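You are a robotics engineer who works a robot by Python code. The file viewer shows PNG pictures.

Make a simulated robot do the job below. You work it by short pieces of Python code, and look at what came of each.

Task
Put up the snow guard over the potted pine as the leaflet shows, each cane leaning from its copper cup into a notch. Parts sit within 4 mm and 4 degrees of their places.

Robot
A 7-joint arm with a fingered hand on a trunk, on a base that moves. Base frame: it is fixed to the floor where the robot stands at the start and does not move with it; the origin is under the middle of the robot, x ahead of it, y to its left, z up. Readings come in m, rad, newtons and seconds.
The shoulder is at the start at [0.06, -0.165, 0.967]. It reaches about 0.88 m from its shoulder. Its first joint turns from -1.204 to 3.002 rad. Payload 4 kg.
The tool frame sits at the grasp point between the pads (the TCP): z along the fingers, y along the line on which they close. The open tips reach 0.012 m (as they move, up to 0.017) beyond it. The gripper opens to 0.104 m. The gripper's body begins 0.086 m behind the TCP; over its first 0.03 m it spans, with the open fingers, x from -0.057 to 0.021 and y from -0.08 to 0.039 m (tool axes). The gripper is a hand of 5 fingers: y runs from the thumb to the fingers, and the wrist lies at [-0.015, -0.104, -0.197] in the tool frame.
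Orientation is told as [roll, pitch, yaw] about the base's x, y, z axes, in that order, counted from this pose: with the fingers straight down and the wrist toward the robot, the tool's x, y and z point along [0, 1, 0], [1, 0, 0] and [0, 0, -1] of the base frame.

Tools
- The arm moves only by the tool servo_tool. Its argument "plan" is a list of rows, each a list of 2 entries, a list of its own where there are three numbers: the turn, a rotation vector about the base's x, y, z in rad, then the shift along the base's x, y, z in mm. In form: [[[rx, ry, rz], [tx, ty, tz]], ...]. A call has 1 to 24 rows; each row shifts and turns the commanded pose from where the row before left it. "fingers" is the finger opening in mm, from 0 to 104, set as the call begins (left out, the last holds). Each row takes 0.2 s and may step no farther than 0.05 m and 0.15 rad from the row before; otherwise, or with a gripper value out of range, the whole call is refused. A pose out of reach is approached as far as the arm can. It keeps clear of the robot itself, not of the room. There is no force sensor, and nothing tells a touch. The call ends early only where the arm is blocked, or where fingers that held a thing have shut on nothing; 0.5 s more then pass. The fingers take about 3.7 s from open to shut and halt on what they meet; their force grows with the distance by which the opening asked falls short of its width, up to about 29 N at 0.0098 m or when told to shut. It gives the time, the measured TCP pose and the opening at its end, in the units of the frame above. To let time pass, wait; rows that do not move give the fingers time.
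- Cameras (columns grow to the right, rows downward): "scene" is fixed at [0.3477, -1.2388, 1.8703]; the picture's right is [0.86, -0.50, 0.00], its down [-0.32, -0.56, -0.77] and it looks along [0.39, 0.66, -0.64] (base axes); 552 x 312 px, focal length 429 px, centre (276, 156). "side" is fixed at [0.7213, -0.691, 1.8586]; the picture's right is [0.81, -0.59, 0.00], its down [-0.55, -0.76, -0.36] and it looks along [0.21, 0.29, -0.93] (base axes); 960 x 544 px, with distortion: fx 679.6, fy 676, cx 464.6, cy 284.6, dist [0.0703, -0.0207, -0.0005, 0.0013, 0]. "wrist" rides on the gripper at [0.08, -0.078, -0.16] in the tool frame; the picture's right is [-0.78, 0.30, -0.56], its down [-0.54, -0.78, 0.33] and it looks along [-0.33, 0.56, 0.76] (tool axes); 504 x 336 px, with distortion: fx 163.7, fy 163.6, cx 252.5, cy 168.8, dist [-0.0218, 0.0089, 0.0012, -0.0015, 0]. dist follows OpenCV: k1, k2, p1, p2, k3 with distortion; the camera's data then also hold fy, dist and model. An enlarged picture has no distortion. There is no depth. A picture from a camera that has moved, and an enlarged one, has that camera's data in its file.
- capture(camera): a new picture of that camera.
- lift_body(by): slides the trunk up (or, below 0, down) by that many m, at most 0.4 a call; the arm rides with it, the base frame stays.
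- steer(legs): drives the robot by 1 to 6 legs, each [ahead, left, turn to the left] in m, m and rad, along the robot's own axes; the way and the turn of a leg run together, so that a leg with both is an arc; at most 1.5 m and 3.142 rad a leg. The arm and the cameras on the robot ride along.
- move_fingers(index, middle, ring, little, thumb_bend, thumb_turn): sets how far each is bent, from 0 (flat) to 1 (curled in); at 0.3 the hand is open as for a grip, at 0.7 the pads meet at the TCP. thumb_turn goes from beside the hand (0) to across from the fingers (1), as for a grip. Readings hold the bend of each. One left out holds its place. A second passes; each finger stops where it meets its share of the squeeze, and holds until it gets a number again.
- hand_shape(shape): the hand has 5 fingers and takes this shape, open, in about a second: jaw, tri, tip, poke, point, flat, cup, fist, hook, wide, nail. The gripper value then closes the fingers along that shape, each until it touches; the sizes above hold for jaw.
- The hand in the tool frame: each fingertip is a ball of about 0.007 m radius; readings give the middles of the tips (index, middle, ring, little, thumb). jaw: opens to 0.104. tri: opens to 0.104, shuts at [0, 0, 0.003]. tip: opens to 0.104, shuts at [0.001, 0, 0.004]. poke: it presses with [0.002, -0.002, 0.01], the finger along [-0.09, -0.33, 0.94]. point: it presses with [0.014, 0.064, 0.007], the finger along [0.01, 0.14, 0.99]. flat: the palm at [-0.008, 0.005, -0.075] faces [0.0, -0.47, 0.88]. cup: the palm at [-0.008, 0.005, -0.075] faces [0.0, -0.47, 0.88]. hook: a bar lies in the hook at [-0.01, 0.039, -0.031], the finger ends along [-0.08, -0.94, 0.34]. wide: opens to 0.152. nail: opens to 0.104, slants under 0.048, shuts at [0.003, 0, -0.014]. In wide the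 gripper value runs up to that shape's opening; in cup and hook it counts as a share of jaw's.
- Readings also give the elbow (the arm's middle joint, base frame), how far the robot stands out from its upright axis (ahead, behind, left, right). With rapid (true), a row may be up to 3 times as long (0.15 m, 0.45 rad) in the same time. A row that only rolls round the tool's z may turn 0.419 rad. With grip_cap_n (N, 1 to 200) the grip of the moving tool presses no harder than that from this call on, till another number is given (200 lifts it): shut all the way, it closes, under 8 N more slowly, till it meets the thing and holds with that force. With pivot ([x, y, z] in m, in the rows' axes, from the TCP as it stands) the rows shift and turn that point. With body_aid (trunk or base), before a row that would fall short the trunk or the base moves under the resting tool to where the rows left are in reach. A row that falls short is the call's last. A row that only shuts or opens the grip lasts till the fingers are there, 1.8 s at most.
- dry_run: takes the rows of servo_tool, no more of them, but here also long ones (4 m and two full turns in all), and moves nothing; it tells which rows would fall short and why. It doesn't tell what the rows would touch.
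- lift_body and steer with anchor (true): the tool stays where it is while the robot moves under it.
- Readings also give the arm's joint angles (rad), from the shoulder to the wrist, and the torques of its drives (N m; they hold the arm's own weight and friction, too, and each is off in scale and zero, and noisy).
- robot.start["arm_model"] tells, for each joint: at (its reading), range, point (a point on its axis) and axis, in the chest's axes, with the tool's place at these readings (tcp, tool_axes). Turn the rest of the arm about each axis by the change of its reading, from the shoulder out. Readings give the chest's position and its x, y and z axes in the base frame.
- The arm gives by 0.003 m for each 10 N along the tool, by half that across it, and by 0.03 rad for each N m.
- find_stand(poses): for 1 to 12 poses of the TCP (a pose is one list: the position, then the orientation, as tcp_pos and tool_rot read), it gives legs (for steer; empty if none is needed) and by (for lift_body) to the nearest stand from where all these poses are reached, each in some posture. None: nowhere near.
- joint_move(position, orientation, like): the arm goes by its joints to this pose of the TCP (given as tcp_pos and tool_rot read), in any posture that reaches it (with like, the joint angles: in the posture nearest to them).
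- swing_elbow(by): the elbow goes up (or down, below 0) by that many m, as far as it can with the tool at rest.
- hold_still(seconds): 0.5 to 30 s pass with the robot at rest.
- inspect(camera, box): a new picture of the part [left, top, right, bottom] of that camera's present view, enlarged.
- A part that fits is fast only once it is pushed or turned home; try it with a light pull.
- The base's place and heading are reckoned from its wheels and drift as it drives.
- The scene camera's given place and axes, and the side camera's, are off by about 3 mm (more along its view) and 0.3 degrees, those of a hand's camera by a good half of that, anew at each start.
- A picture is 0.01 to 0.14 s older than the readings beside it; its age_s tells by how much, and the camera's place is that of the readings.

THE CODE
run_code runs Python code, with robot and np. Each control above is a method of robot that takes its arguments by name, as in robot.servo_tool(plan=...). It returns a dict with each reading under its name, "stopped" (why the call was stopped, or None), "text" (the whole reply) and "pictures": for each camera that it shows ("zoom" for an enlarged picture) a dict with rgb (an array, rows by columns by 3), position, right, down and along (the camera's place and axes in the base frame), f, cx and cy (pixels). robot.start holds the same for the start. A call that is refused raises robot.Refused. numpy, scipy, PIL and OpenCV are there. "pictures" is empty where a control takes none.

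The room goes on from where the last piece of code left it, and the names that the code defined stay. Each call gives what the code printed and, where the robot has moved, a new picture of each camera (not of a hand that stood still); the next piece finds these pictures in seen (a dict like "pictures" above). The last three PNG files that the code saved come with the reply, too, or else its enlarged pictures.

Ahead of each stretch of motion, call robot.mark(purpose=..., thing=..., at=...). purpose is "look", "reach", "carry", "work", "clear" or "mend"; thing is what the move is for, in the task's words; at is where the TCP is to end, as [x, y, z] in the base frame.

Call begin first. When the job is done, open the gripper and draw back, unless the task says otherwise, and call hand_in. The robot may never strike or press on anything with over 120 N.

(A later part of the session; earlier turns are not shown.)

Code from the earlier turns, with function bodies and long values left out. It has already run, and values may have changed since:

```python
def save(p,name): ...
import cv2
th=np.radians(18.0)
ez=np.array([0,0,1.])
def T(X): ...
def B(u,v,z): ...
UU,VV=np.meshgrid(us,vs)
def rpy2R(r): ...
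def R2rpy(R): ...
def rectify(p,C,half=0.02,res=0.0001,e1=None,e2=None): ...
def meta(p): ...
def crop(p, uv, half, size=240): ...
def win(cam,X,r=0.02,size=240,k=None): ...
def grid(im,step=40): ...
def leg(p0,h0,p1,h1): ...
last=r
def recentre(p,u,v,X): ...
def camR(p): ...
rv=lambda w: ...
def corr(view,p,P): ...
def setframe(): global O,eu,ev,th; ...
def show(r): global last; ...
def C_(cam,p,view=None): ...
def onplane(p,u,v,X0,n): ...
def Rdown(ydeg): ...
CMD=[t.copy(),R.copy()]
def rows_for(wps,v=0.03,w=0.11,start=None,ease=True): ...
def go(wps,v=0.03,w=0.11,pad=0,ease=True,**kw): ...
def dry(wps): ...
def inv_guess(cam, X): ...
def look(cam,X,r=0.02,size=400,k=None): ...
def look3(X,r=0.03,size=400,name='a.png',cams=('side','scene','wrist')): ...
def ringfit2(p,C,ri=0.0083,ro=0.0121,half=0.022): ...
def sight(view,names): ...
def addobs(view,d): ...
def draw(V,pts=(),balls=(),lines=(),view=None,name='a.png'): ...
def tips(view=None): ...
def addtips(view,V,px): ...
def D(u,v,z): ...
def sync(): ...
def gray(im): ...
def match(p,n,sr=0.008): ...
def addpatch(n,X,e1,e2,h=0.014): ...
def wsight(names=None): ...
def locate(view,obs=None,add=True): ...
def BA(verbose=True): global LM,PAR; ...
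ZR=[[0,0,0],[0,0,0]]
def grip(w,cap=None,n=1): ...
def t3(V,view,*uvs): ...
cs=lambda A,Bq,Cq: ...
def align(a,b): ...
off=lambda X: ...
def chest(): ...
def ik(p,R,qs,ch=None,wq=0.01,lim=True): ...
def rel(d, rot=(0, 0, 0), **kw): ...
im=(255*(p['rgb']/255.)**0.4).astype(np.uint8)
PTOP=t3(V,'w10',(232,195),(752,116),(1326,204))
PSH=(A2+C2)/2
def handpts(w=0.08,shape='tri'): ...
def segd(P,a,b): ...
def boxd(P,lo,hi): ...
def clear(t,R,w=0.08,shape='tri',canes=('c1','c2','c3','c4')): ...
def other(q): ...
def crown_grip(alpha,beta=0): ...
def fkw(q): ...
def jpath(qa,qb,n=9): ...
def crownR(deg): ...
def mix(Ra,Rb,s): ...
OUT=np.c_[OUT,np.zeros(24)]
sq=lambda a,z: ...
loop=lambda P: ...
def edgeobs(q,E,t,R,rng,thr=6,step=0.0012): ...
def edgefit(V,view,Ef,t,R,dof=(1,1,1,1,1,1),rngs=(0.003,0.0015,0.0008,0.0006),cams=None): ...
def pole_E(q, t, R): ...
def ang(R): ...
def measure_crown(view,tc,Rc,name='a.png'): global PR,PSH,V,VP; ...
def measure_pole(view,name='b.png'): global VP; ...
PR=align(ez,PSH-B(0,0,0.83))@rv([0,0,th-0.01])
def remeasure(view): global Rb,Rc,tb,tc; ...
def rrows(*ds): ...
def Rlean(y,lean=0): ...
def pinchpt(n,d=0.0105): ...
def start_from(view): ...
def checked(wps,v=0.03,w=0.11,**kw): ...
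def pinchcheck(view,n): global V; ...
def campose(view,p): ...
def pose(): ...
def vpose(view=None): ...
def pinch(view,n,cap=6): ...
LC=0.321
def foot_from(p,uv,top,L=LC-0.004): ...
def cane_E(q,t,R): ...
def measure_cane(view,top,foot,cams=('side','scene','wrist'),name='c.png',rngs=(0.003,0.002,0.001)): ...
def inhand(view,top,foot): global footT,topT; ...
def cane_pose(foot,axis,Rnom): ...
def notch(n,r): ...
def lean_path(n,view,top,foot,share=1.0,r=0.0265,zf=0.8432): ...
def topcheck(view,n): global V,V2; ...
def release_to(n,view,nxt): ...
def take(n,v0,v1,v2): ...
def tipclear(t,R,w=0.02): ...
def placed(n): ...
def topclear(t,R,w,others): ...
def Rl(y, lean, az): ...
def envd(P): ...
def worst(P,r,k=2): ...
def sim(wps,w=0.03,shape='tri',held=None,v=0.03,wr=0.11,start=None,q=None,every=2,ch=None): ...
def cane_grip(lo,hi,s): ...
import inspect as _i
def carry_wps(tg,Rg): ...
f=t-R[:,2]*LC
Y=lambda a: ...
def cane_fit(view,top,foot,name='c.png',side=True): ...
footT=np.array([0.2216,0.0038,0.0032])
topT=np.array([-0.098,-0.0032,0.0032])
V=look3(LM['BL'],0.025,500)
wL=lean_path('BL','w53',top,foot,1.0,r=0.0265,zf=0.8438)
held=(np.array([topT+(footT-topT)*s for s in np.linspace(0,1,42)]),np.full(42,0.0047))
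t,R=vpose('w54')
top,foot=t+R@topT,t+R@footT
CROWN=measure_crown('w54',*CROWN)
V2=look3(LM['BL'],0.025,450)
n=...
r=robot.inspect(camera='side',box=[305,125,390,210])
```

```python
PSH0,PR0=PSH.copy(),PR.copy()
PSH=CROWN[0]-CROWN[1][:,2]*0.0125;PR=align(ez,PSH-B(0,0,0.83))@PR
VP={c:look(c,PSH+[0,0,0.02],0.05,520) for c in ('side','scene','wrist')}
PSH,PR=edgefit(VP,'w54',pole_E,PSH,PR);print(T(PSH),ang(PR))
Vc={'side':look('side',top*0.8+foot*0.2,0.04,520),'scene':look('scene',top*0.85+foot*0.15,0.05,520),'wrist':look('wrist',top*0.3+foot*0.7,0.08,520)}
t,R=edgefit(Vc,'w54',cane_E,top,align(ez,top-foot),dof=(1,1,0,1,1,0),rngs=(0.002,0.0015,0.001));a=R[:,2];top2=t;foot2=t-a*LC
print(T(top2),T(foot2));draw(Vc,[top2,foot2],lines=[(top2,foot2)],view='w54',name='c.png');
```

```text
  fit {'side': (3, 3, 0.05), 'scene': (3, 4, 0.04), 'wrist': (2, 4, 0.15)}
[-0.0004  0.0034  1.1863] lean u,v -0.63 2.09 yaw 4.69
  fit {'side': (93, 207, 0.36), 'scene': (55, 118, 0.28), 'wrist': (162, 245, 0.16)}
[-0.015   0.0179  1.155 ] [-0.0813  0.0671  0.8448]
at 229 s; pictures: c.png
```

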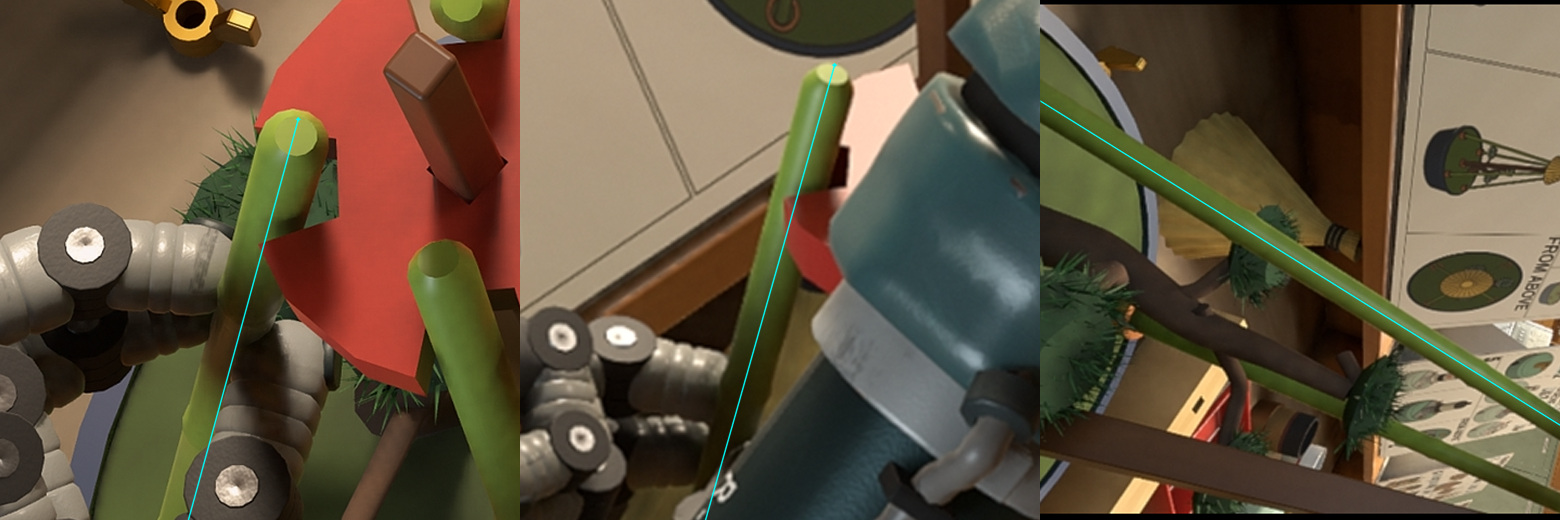

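```python
PSH=CROWN[0]-CROWN[1][:,2]*0.0125;PR=align(ez,PSH-B(0,0,0.83))@PR0
start_from('w54');p0=CMD[0]+D(-0.0015,-0.001,-0.0006);R0_=CMD[1].copy()
robot.servo_tool(plan=rrows((-1.5,-1.0,-0.6)));CMD[0]=p0
wR=[(p0-R0_[:,2]*0.02,R0_),(p0-R0_[:,2]*0.04+D(0,0.012,0.005),Rlean(92,80))]
robot.mark(purpose='clear',thing='cane',at=wR[-1][0].tolist())
rows=[ZR]*4+rows_for(wR,v=0.015)[0];d=robot.dry_run(plan=rows)['text'];print(d[:200])
if d.startswith('every'):
    show(robot.servo_tool(plan=rows,fingers=22));CMD[0],CMD[1]=wR[-1]
    locate('w55',add=False);CROWN=measure_crown('w55',*CROWN);V2=look3(LM['BL'],0.025,450,'b.png')
```

```text
every row is in reach
fingertips at the last pose, as now bent (base frame): [[0.687, -0.435, 1.061], [0.691, -0.433, 1.079], [0.632, -0.467, 1.107], [0.629, -0.47, 1.12], [0.693, -0.453, 1.07]]
t 233.2 stopped None tcp [0.687, -0.444, 1.0719] T [-0.0776  0.0452  1.0719] rot [-1.394, 0.006, 1.885] w 0.0231
 q [1.805, -0.209, -2.213, 1.346, 0.958, -1.997, 0.852] elbow [-0.0064 -0.1535  1.2908] tau [17.59, 2.27, 4.49, -2.81, -0.85, -0.9, 0.02]
 tips [[0.0093, 0.0181, 0.0035], [-0.0074, 0.0173, 0.0041], [-0.0254, -0.007, -0.056], [-0.0361, -0.0084, -0.062], [-0.0002, -0.0189, 0.0033]] bend [0.61, 0.61, 0.95, 0.96, 0.6, 1.0]
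 extra {"joints allow a turn about the tool's z of": [0.349, -1.92]}
w55 corr mm/mrad [-0.1342 -0.4701  0.1099  0.4848  0.8084  0.1847] {'L00': 0.09, 'L01': 0.14, 'L02': 0.17, 'L03': 0.11, 'L04': 0.13, 'L05': 0.08, 'L07': 0.03, 'L08': 0.1, 'L10': 0.13, 'L11': 0.11, 'L12': 0.04, 'L13': 0.23, 'L14': 0.04, 'BL': 0.09, 'BR': 0.18, 'FR': 0.14}
  fit {'side': (184, 204, 0.04), 'scene': (15, 31, 0.26), 'wrist': (75, 89, 0.09)}
crown top [ 0.0005 -0.0003  1.1325] lean u,v -0.04 -0.19 yaw 176.39 hole bottom [ 0.0005 -0.0003  1.1205]
at 233 s; pictures: scene, wrist, side, a.png, b.png
```

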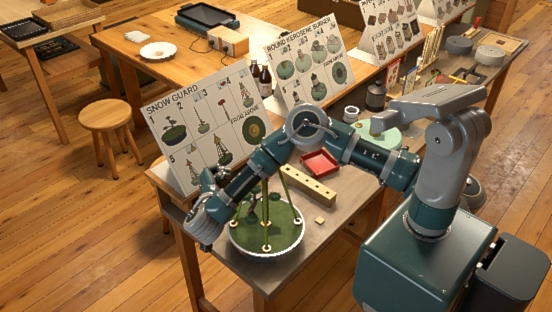

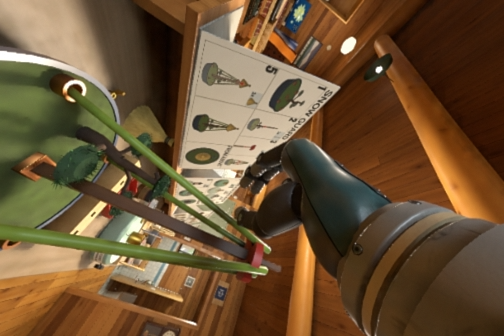

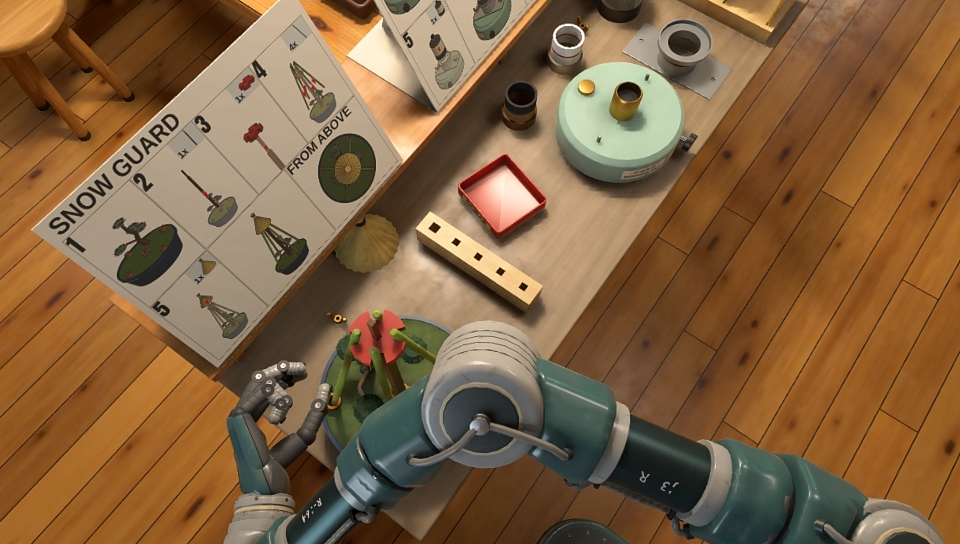

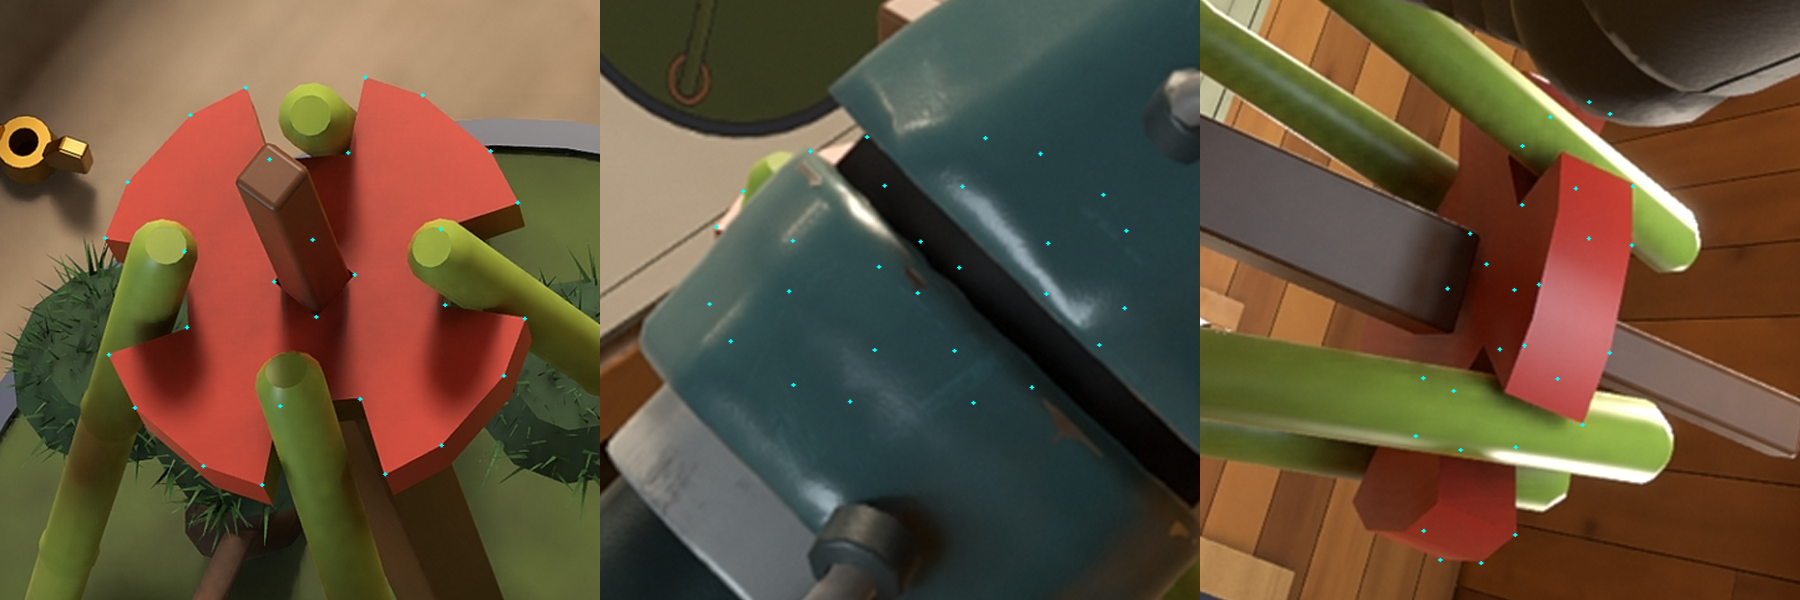

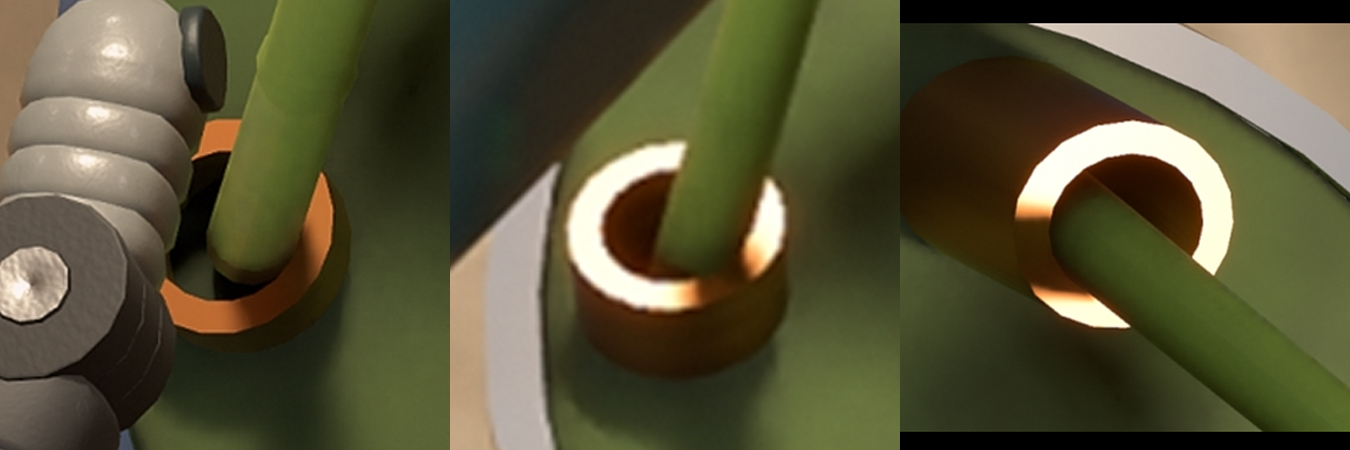

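```python
PLACED=['BR','FL','FR','BL']
PSH=CROWN[0]-CROWN[1][:,2]*0.0125;PR=align(ez,PSH-B(0,0,0.83))@rv([0,0,th]);PTOP=PSH+PR[:,2]*0.0623
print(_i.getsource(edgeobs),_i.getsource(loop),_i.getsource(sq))
p=look('side',PSH+[0,0,0.04],0.025,800,k=6);q=C_('side',p,'w55')
im,n=rectify(q,PTOP,0.008,0.00003,e1=UU,e2=VV);im2,n2=rectify(q,CROWN[0],0.008,0.00003,e1=UU,e2=VV)
for I,a in ((im,0.00375),(im2,0.00425)):
    k=int(a/0.00003);cv2.rectangle(I,(n-k,n-k),(n+k,n+k),(0,255,255),1)
save(np.hstack([im,im2]),'a.png')
f,t=placed('BL')
Vc={'side':look('side',(t+f)/2,0.08,520),'scene':look('scene',t*0.12+f*0.88,0.05,520),'wrist':look('wrist',t*0.4+f*0.6,0.11,520)}
t,R=edgefit(Vc,'w55',cane_E,t,align(ez,t-f),dof=(1,1,0,1,1,0),rngs=(0.002,0.0015,0.001));a=R[:,2];f=t-a*(t[2]-0.8422)/a[2]
print(T(t),T(f));draw(Vc,[t,f],lines=[(t,f)],view='w55',name='c.png');draw(V2,[f,LM['BL']*[1,1,0]+[0,0,0.8422]],view='w55',name='b.png');
```

```text
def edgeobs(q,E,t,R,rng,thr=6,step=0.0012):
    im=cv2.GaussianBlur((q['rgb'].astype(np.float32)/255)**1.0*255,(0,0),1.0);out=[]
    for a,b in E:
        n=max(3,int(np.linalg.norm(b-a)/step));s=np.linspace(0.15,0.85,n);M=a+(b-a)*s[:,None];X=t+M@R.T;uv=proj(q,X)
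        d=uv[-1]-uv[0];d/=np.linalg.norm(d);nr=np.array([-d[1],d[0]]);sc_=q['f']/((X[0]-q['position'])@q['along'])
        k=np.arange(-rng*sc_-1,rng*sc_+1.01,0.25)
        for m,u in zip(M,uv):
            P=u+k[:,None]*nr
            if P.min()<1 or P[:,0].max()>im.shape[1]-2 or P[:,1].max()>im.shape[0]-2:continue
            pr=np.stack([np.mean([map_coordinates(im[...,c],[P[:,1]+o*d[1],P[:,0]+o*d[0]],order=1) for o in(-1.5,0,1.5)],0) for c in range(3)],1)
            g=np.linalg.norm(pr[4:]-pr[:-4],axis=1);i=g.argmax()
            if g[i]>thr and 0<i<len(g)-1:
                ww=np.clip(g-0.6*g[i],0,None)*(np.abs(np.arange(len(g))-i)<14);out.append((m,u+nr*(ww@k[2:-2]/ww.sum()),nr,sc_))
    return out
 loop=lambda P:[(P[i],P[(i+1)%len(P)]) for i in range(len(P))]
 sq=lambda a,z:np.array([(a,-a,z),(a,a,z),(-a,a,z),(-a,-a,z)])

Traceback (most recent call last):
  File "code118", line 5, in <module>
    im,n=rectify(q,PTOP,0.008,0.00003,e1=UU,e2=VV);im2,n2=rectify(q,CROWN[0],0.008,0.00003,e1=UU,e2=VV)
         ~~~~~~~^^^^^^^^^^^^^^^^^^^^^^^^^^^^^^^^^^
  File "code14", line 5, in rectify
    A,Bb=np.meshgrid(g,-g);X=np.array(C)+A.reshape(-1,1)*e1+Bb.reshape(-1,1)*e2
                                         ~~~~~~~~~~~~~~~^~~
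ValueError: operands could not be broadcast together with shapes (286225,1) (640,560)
at 233 s; pictures: 1769_zoom.png
```

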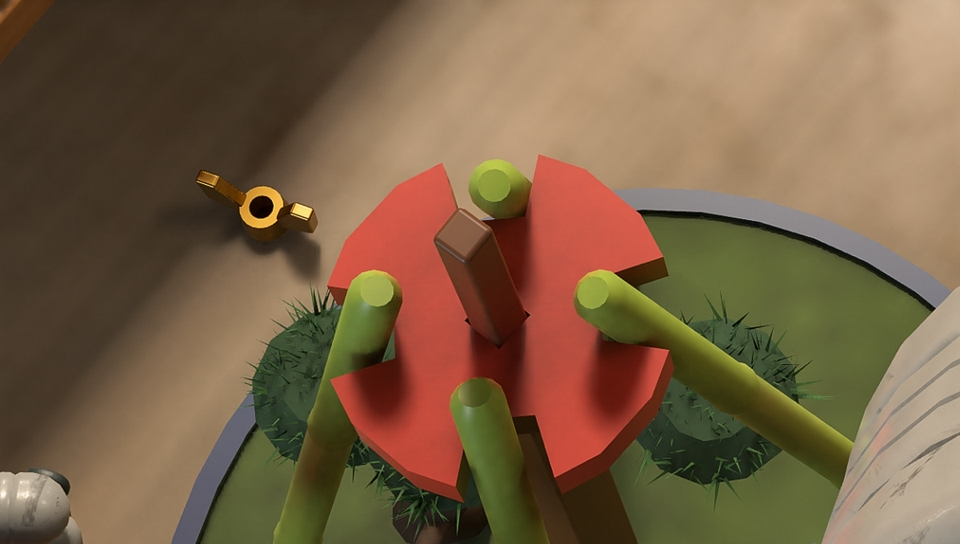

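```python
EU,EV=D(1,0,0),D(0,1,0)
im,n=rectify(q,PTOP,0.008,0.00003,e1=EU,e2=EV);im2,n2=rectify(q,CROWN[0],0.008,0.00003,e1=EU,e2=EV)
for I,a in ((im,0.0045),(im2,0.005)):
    k=int(a/0.00003);cv2.rectangle(I,(n-k,n-k),(n+k,n+k),(0,255,255),1)
im3,n3=rectify(C_('side',look('side',CROWN[0],0.055,900),'w55'),CROWN[0],0.04,0.00015,e1=EU,e2=EV)
cv2.line(im3,(0,0),(2*n3,2*n3),(0,255,255),1);cv2.line(im3,(0,2*n3),(2*n3,0),(0,255,255),1)
save(np.hstack([im,im2,im3]),'a.png')
f,t=placed('BL')
Vc={'side':look('side',(t+f)/2,0.08,520),'scene':look('scene',t*0.12+f*0.88,0.05,520),'wrist':look('wrist',t*0.4+f*0.6,0.11,520)}
t,R=edgefit(Vc,'w55',cane_E,t,align(ez,t-f),dof=(1,1,0,1,1,0),rngs=(0.002,0.0015,0.001));a=R[:,2];f=t-a*(t[2]-0.8422)/a[2]
print(T(t),T(f));draw(Vc,[t,f],lines=[(t,f)],view='w55',name='c.png');draw(V2,[f,LM['BL']*[1,1,0]+[0,0,0.8422]],view='w55',name='b.png');
```

```text
fit {'side': (206, 437, 0.26), 'scene': (71, 133, 0.23), 'wrist': (261, 403, 0.17)}
[-0.0152  0.0142  1.1495] [-0.0687  0.0706  0.8422]
at 233 s; pictures: a.png, c.png, b.png
```

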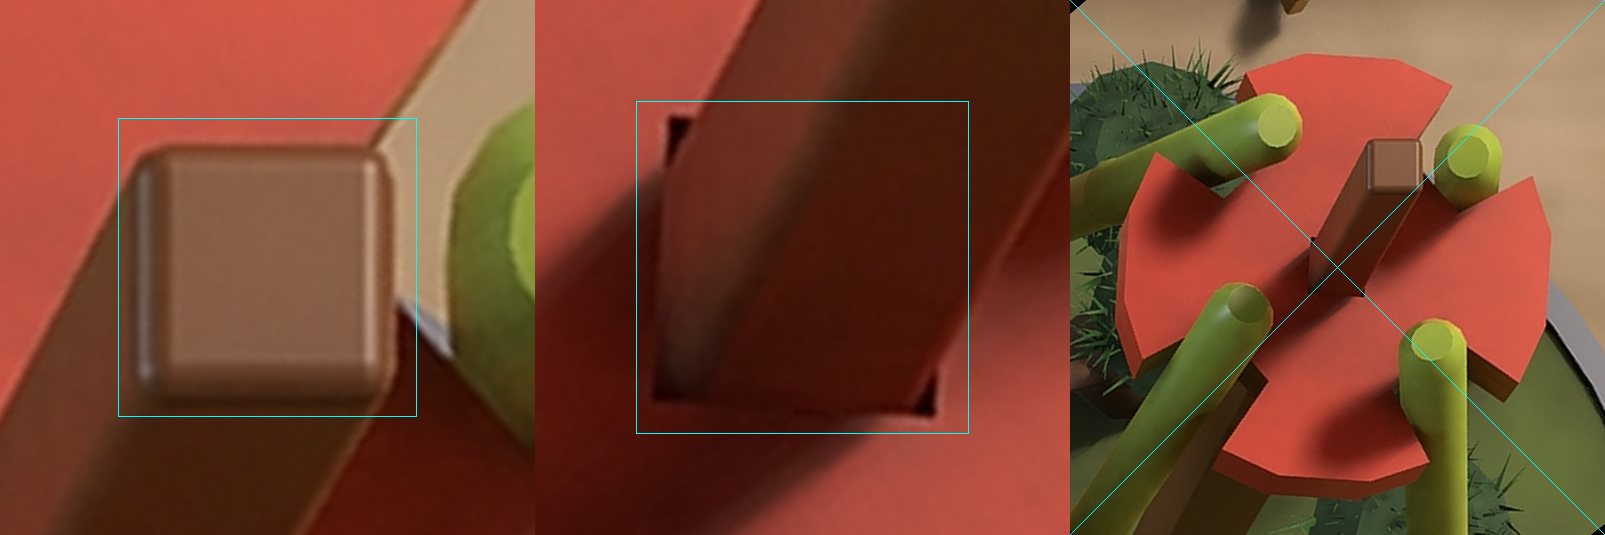

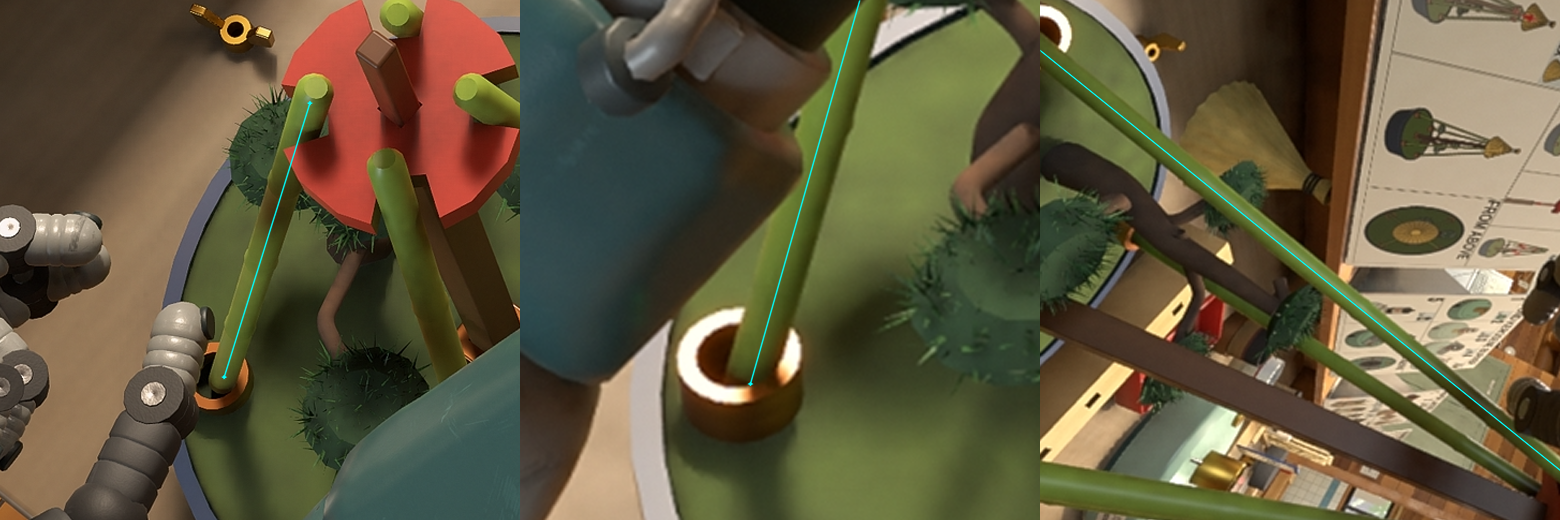

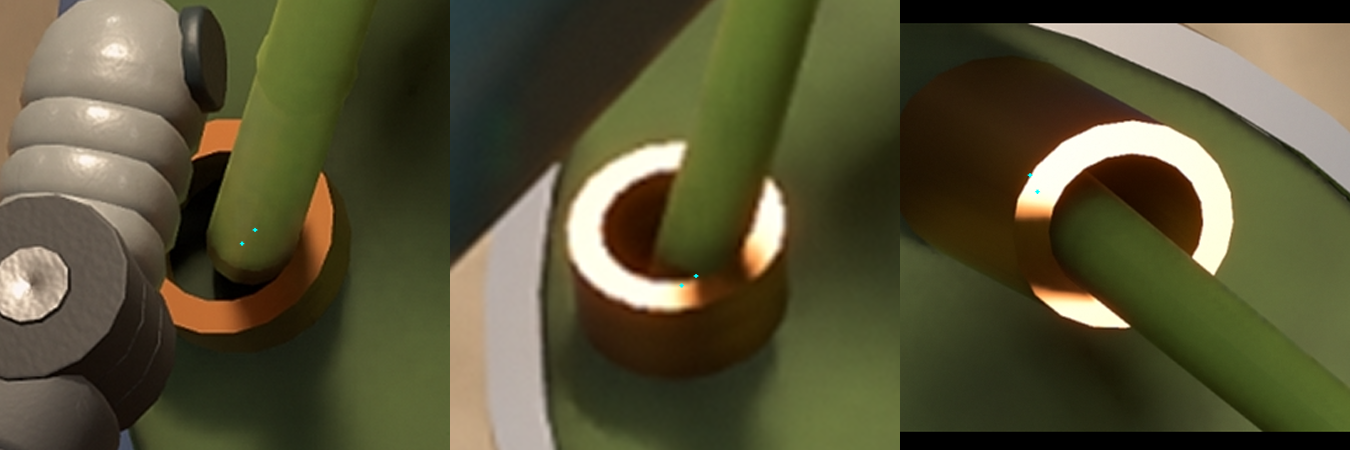

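```python
t,R=vpose('w55');P,r=handpts(0.022,'tri')
V=look3(t+R@[-0.01,0,-0.035],0.07,700,cams=('side','scene'))
idx=[7*k+j for k in (0,1,2,3,4,5,6,7,11,12,13) for j in (6,)]
draw(V,balls=[(t+R@P[i],r[i]) for i in idx],view='w55',name='b.png');
cc=CROWN[0]-[0,0,0.006]
for lean in (70,80,85,90,95):
    R=Rlean(88,lean);tt=cc-R[:,2]*0.0035;q,e,el,wr=ik(tt,R,last['joint angles']);P,r=handpts(0.063,'tri')
    print(lean,q.round(2),round(e,1),el.round(3),worst(tt+P@R.T,r,5))
```

```text
70 [ 2.03  0.08 -2.13  1.74  1.12 -2.01  1.03] 0.0 [ 0.084 -0.164  1.368] [('crown', (-3, 1)), ('BL', (5, 5)), ('pole', (6, 7)), ('FL', (9, 12)), ('BR', (13, 3))]
80 [ 2.06 -0.05 -2.27  1.7   1.16 -2.01  1.  ] 0.0 [ 0.044 -0.168  1.374] [('crown', (-3, 1)), ('BL', (7, 5)), ('FL', (8, 12)), ('pole', (14, 5)), ('BR', (14, 3))]
85 [ 2.06 -0.11 -2.33  1.68  1.17 -2.01  0.99] 0.0 [ 0.025 -0.17   1.374] [('crown', (-3, 1)), ('BL', (7, 1)), ('FL', (8, 12)), ('FR', (14, 13)), ('BR', (15, 3))]
90 [ 2.07 -0.17 -2.4   1.66  1.19 -2.01  0.97] 0.0 [ 0.006 -0.173  1.372] [('crown', (-3, 1)), ('FL', (7, 12)), ('BL', (7, 1)), ('FR', (14, 13)), ('BR', (15, 1))]
95 [ 2.06 -0.22 -2.47  1.65  1.2  -2.01  0.95] 0.0 [-0.013 -0.176  1.369] [('crown', (-3, 1)), ('FL', (7, 12)), ('BL', (7, 1)), ('BR', (14, 1)), ('FR', (14, 13))]
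at 233 s; pictures: a.png, b.png
```

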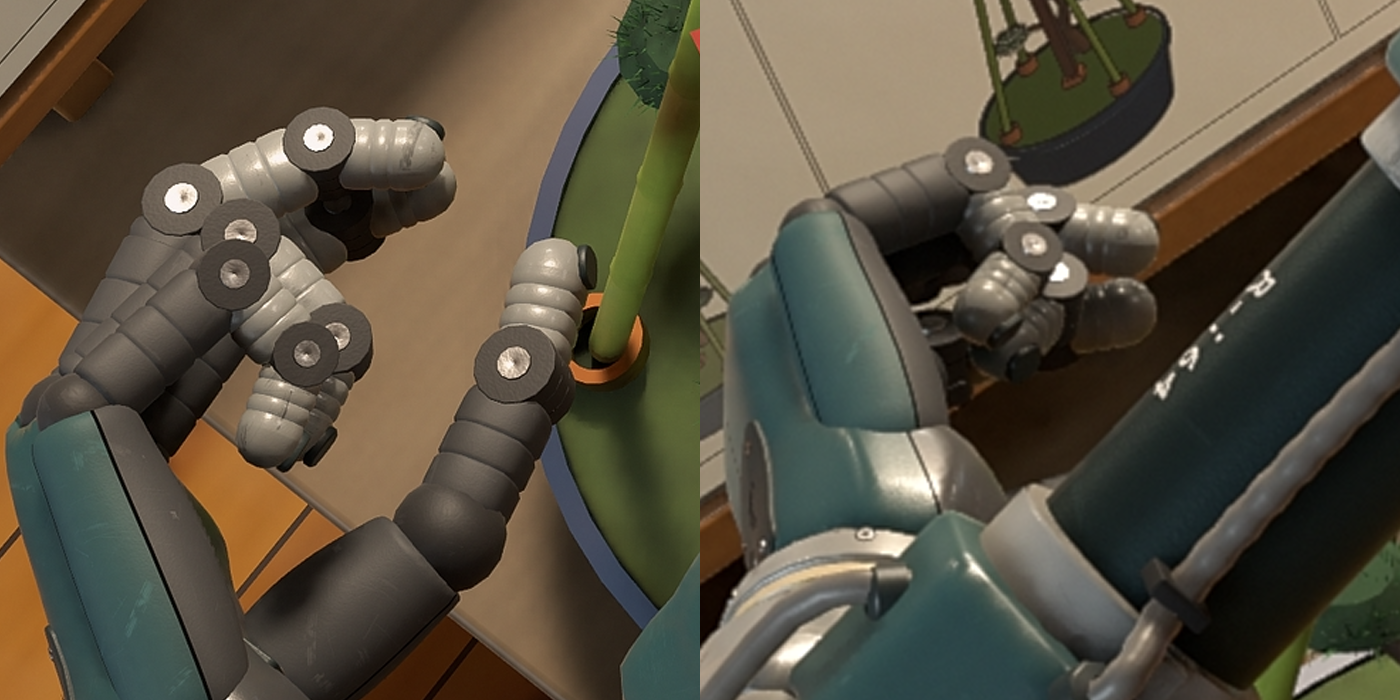

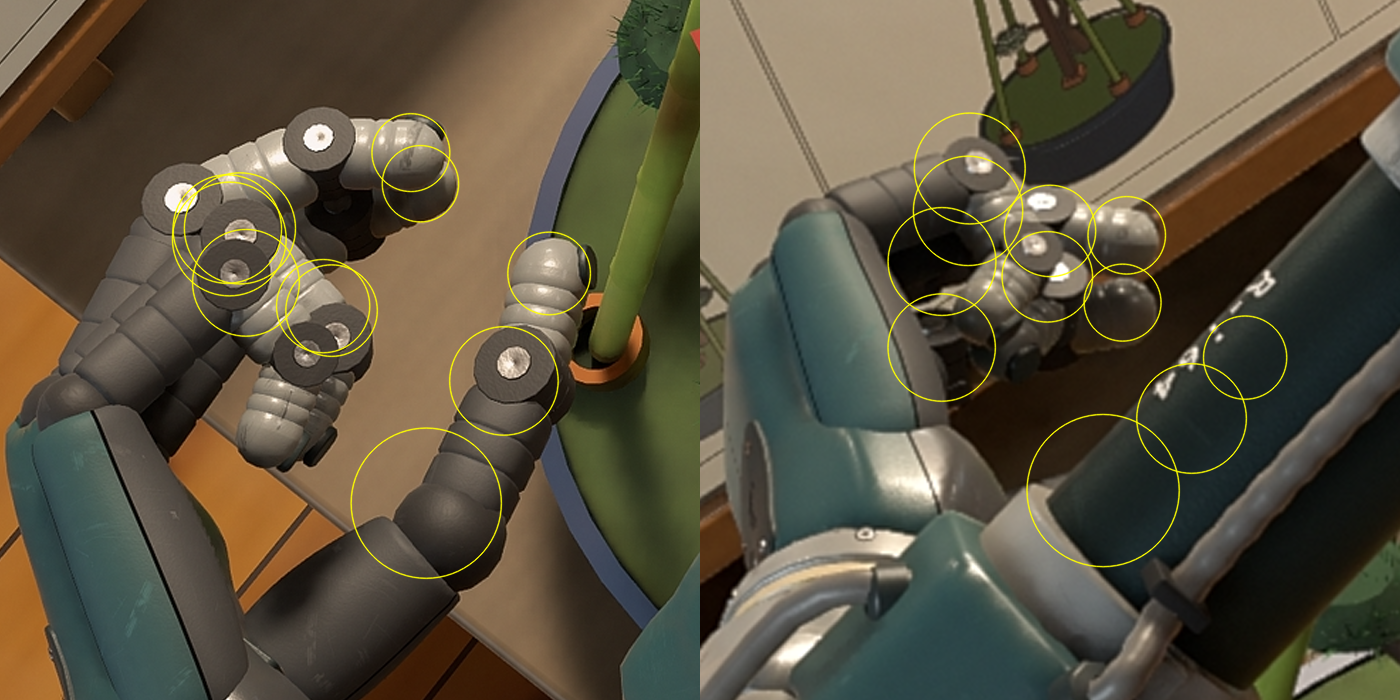

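```python
Rq=Rlean(86.4,85);tq=cc-Rq[:,2]*0.0045
start_from('w55');robot.mark(purpose='mend',thing='crown',at=tq.tolist())
wq=[(tq+D(-0.07,0.016,-0.014),mix(CMD[1],Rq,0.6)),(tq+D(-0.05,0.003,0.001),Rq),(tq,Rq)]
sim(wq,w=0.084,v=0.01,every=2)
checked(wq,v=0.01,fingers=84)
locate('w56',add=False);CROWN=measure_crown('w56',*CROWN)
t,R=vpose('w56');print('crown mid in tool',R.T@(CROWN[0]-[0,0,0.006]-t)*1000)
V2=look3(cc,0.07,520);tp=tips('w56');draw(V2,balls=[(tp[i],0.007) for i in (0,1,4)],view='w56',name='b.png');print(T(tp))
```

```text
0 [-0.079  0.045  1.071] [ 1.8  -0.21 -2.21  1.34  0.96 -1.99  0.85]  [('FL', (38, 13)), ('BL', (45, 13))] | 
2 [-0.081  0.038  1.081] [ 1.83 -0.22 -2.22  1.36  1.   -2.01  0.86]  [('FL', (38, 13)), ('crown', (51, 13))] | 
4 [-0.079  0.026  1.098] [ 1.91 -0.24 -2.26  1.39  1.1  -2.01  0.88]  [('FL', (38, 13)), ('crown', (43, 13))] | 
6 [-0.074  0.016  1.112] [ 1.97 -0.26 -2.29  1.43  1.17 -2.01  0.9 ]  [('FL', (38, 13)), ('crown', (39, 13))] | 
8 [-0.062  0.006  1.125] [ 2.03 -0.26 -2.32  1.48  1.24 -2.01  0.92]  [('crown', (33, 13)), ('FL', (35, 13))] | 
10 [-0.045  0.001  1.128] [ 2.06 -0.23 -2.33  1.54  1.26 -2.01  0.95]  [('crown', (21, 3)), ('BL', (22, 1))] | 
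12 [-0.026 -0.002  1.128] [ 2.07 -0.19 -2.35  1.6   1.25 -2.    0.98]  [('crown', (10, 1)), ('BL', (14, 1))] | 
14 [-0.008 -0.001  1.127] [ 2.08 -0.15 -2.36  1.65  1.24 -1.98  0.99]  [('crown', (7, 1)), ('BL', (13, 5))] | 
15 [-0.004 -0.     1.127] [ 2.08 -0.14 -2.37  1.65  1.23 -1.98  1.  ]  [('crown', (7, 1)), ('BL', (9, 5))] | 
t 237.2 stopped None tcp [0.7725, -0.4662, 1.1269] T [-0.0019 -0.0002  1.1269] rot [-1.484, 0.0, 1.798] w 0.0859
 q [2.061, -0.122, -2.342, 1.66, 1.197, -2.014, 0.986] elbow [ 0.0255 -0.1765  1.3746] tau [16.52, 2.32, 3.87, -3.63, -0.57, -1.1, -0.06]
 tips [[0.0095, 0.0493, 0.0037], [-0.0086, 0.0496, 0.004], [-0.0254, -0.007, -0.056], [-0.0361, -0.0084, -0.062], [-0.0004, -0.0497, 0.0024]] bend [0.38, 0.38, 0.95, 0.96, 0.37, 0.98]
 extra {"joints allow a turn about the tool's z of": [0.349, -2.094]}
 err mm [ 2.0645  0.4691 -0.0285] deg [ 0.006  -0.0263  0.2564]
w56 corr mm/mrad [-1.1335 -0.0781  0.7148  2.0564  0.3574  2.5874] {'L00': 0.08, 'L01': 0.17, 'L02': 0.03, 'L03': 0.07, 'L04': 0.07, 'L05': 0.03, 'L06': 0.21, 'L08': 0.06, 'L09': 0.0, 'L10': 0.05, 'L11': 0.22, 'L12': 0.03, 'L13': 0.14, 'L14': 0.05, 'BR': 0.33}
  fit {'side': (172, 190, 0.05), 'scene': (27, 50, 0.17), 'wrist': (65, 75, 0.07)}
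crown top [ 0.0006 -0.0002  1.1321] lean u,v -0.08 -0.24 yaw 176.34 hole bottom [ 0.0007 -0.0002  1.1201]
crown mid in tool [-0.5511  0.8292  3.9051]
[[ 0.0024  0.0483  1.1163]
 [ 0.0042  0.0484  1.1343]
 [-0.0573 -0.0048  1.1559]
 [-0.0624 -0.006   1.1671]
 [-0.0038 -0.0506  1.1259]]
at 237 s; pictures: scene, wrist, side, a.png, b.png
```

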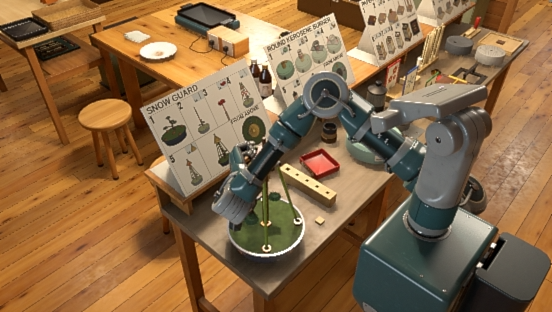

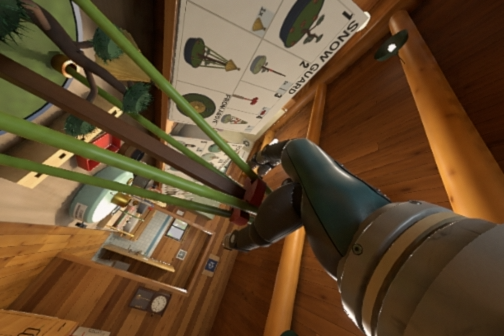

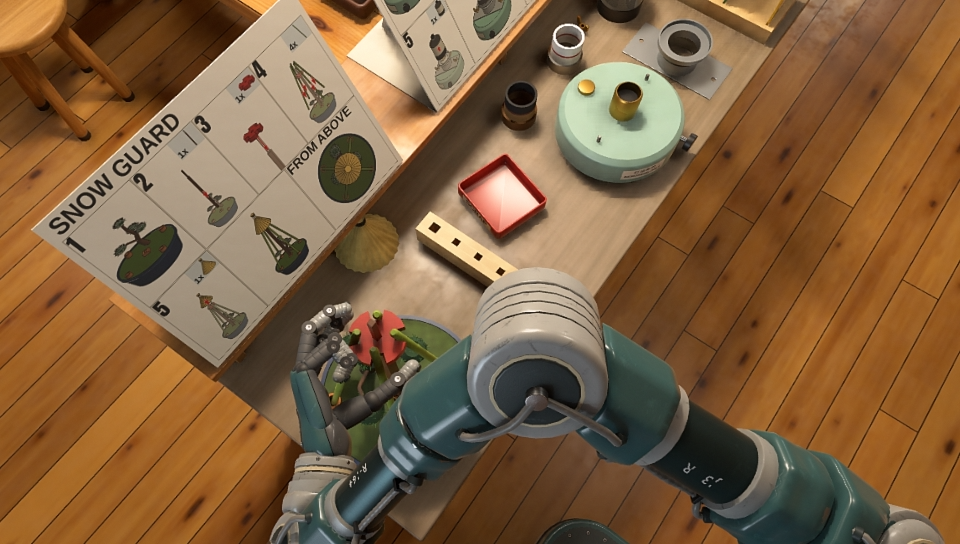

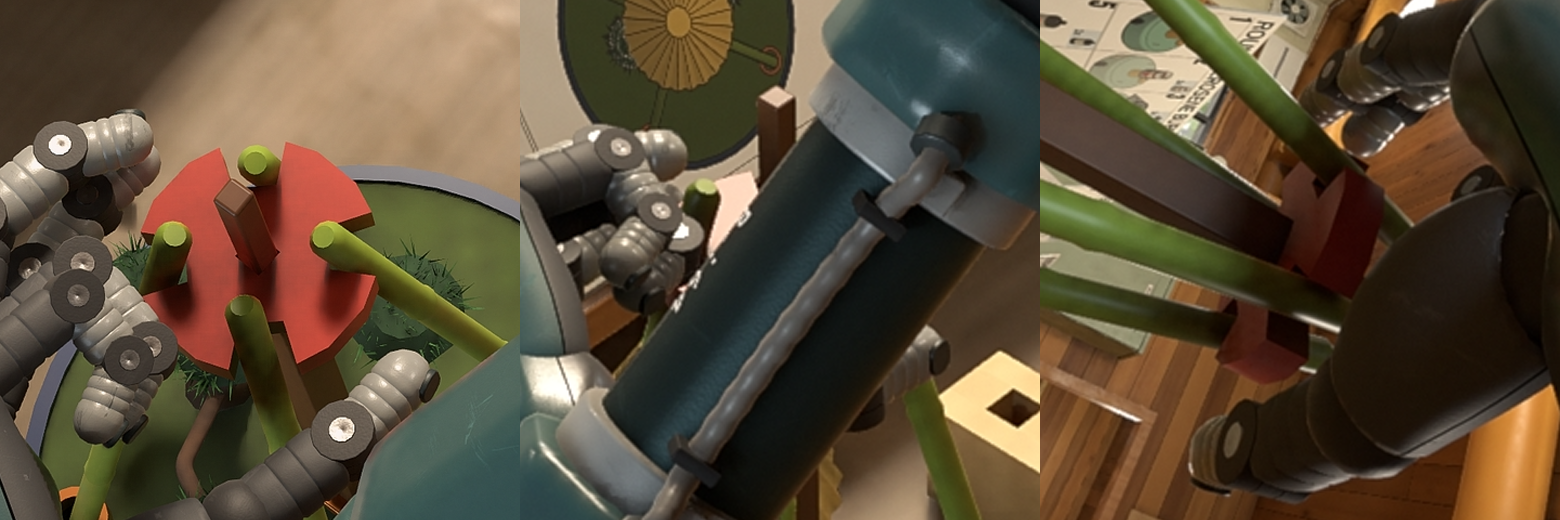

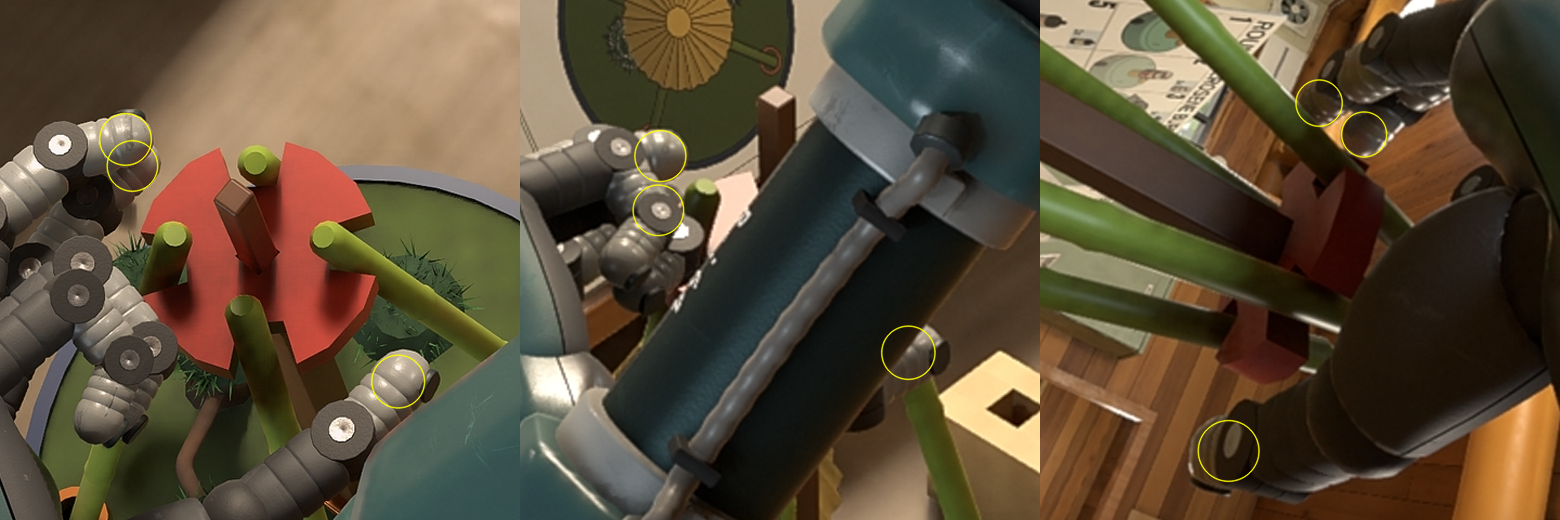

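```python
grip(57,3,n=2)
CROWN=measure_crown('w56',*CROWN)
tp=tips('w56');print(T(tp))
V2=look3(cc,0.07,520);draw(V2,balls=[(tp[i],0.007) for i in (0,1,4)],view='w56',name='b.png');
```

```text
t 238.7 stopped None tcp [0.7723, -0.4663, 1.1269] T [-0.0021 -0.0002  1.1269] rot [-1.484, 0.0, 1.798] w 0.0619
 q [2.061, -0.122, -2.342, 1.66, 1.197, -2.014, 0.986] elbow [ 0.0228 -0.1713  1.3727] tau [17.15, 2.76, 3.69, -3.19, -0.59, -0.96, -0.06]
 tips [[0.0088, 0.0367, 0.0039], [-0.0079, 0.0362, 0.0044], [-0.0254, -0.0063, -0.0597], [-0.0366, -0.0081, -0.0663], [-0.0006, -0.0383, 0.0038]] bend [0.47, 0.47, 0.98, 0.99, 0.45, 0.99]
 extra {"joints allow a turn about the tool's z of": [0.349, -2.094]}
  fit {'side': (179, 197, 0.05), 'scene': (27, 48, 0.12), 'wrist': (41, 55, 0.09)}
crown top [ 0.0005 -0.0018  1.1321] lean u,v -0.19 -0.57 yaw 176.00 hole bottom [ 0.0006 -0.0017  1.1201]
[[ 0.0018  0.0356  1.1168]
 [ 0.0037  0.035   1.1334]
 [-0.061  -0.004   1.1562]
 [-0.0668 -0.0055  1.1679]
 [-0.0018 -0.0393  1.1259]]
at 239 s; pictures: scene, wrist, side, a.png, b.png
```

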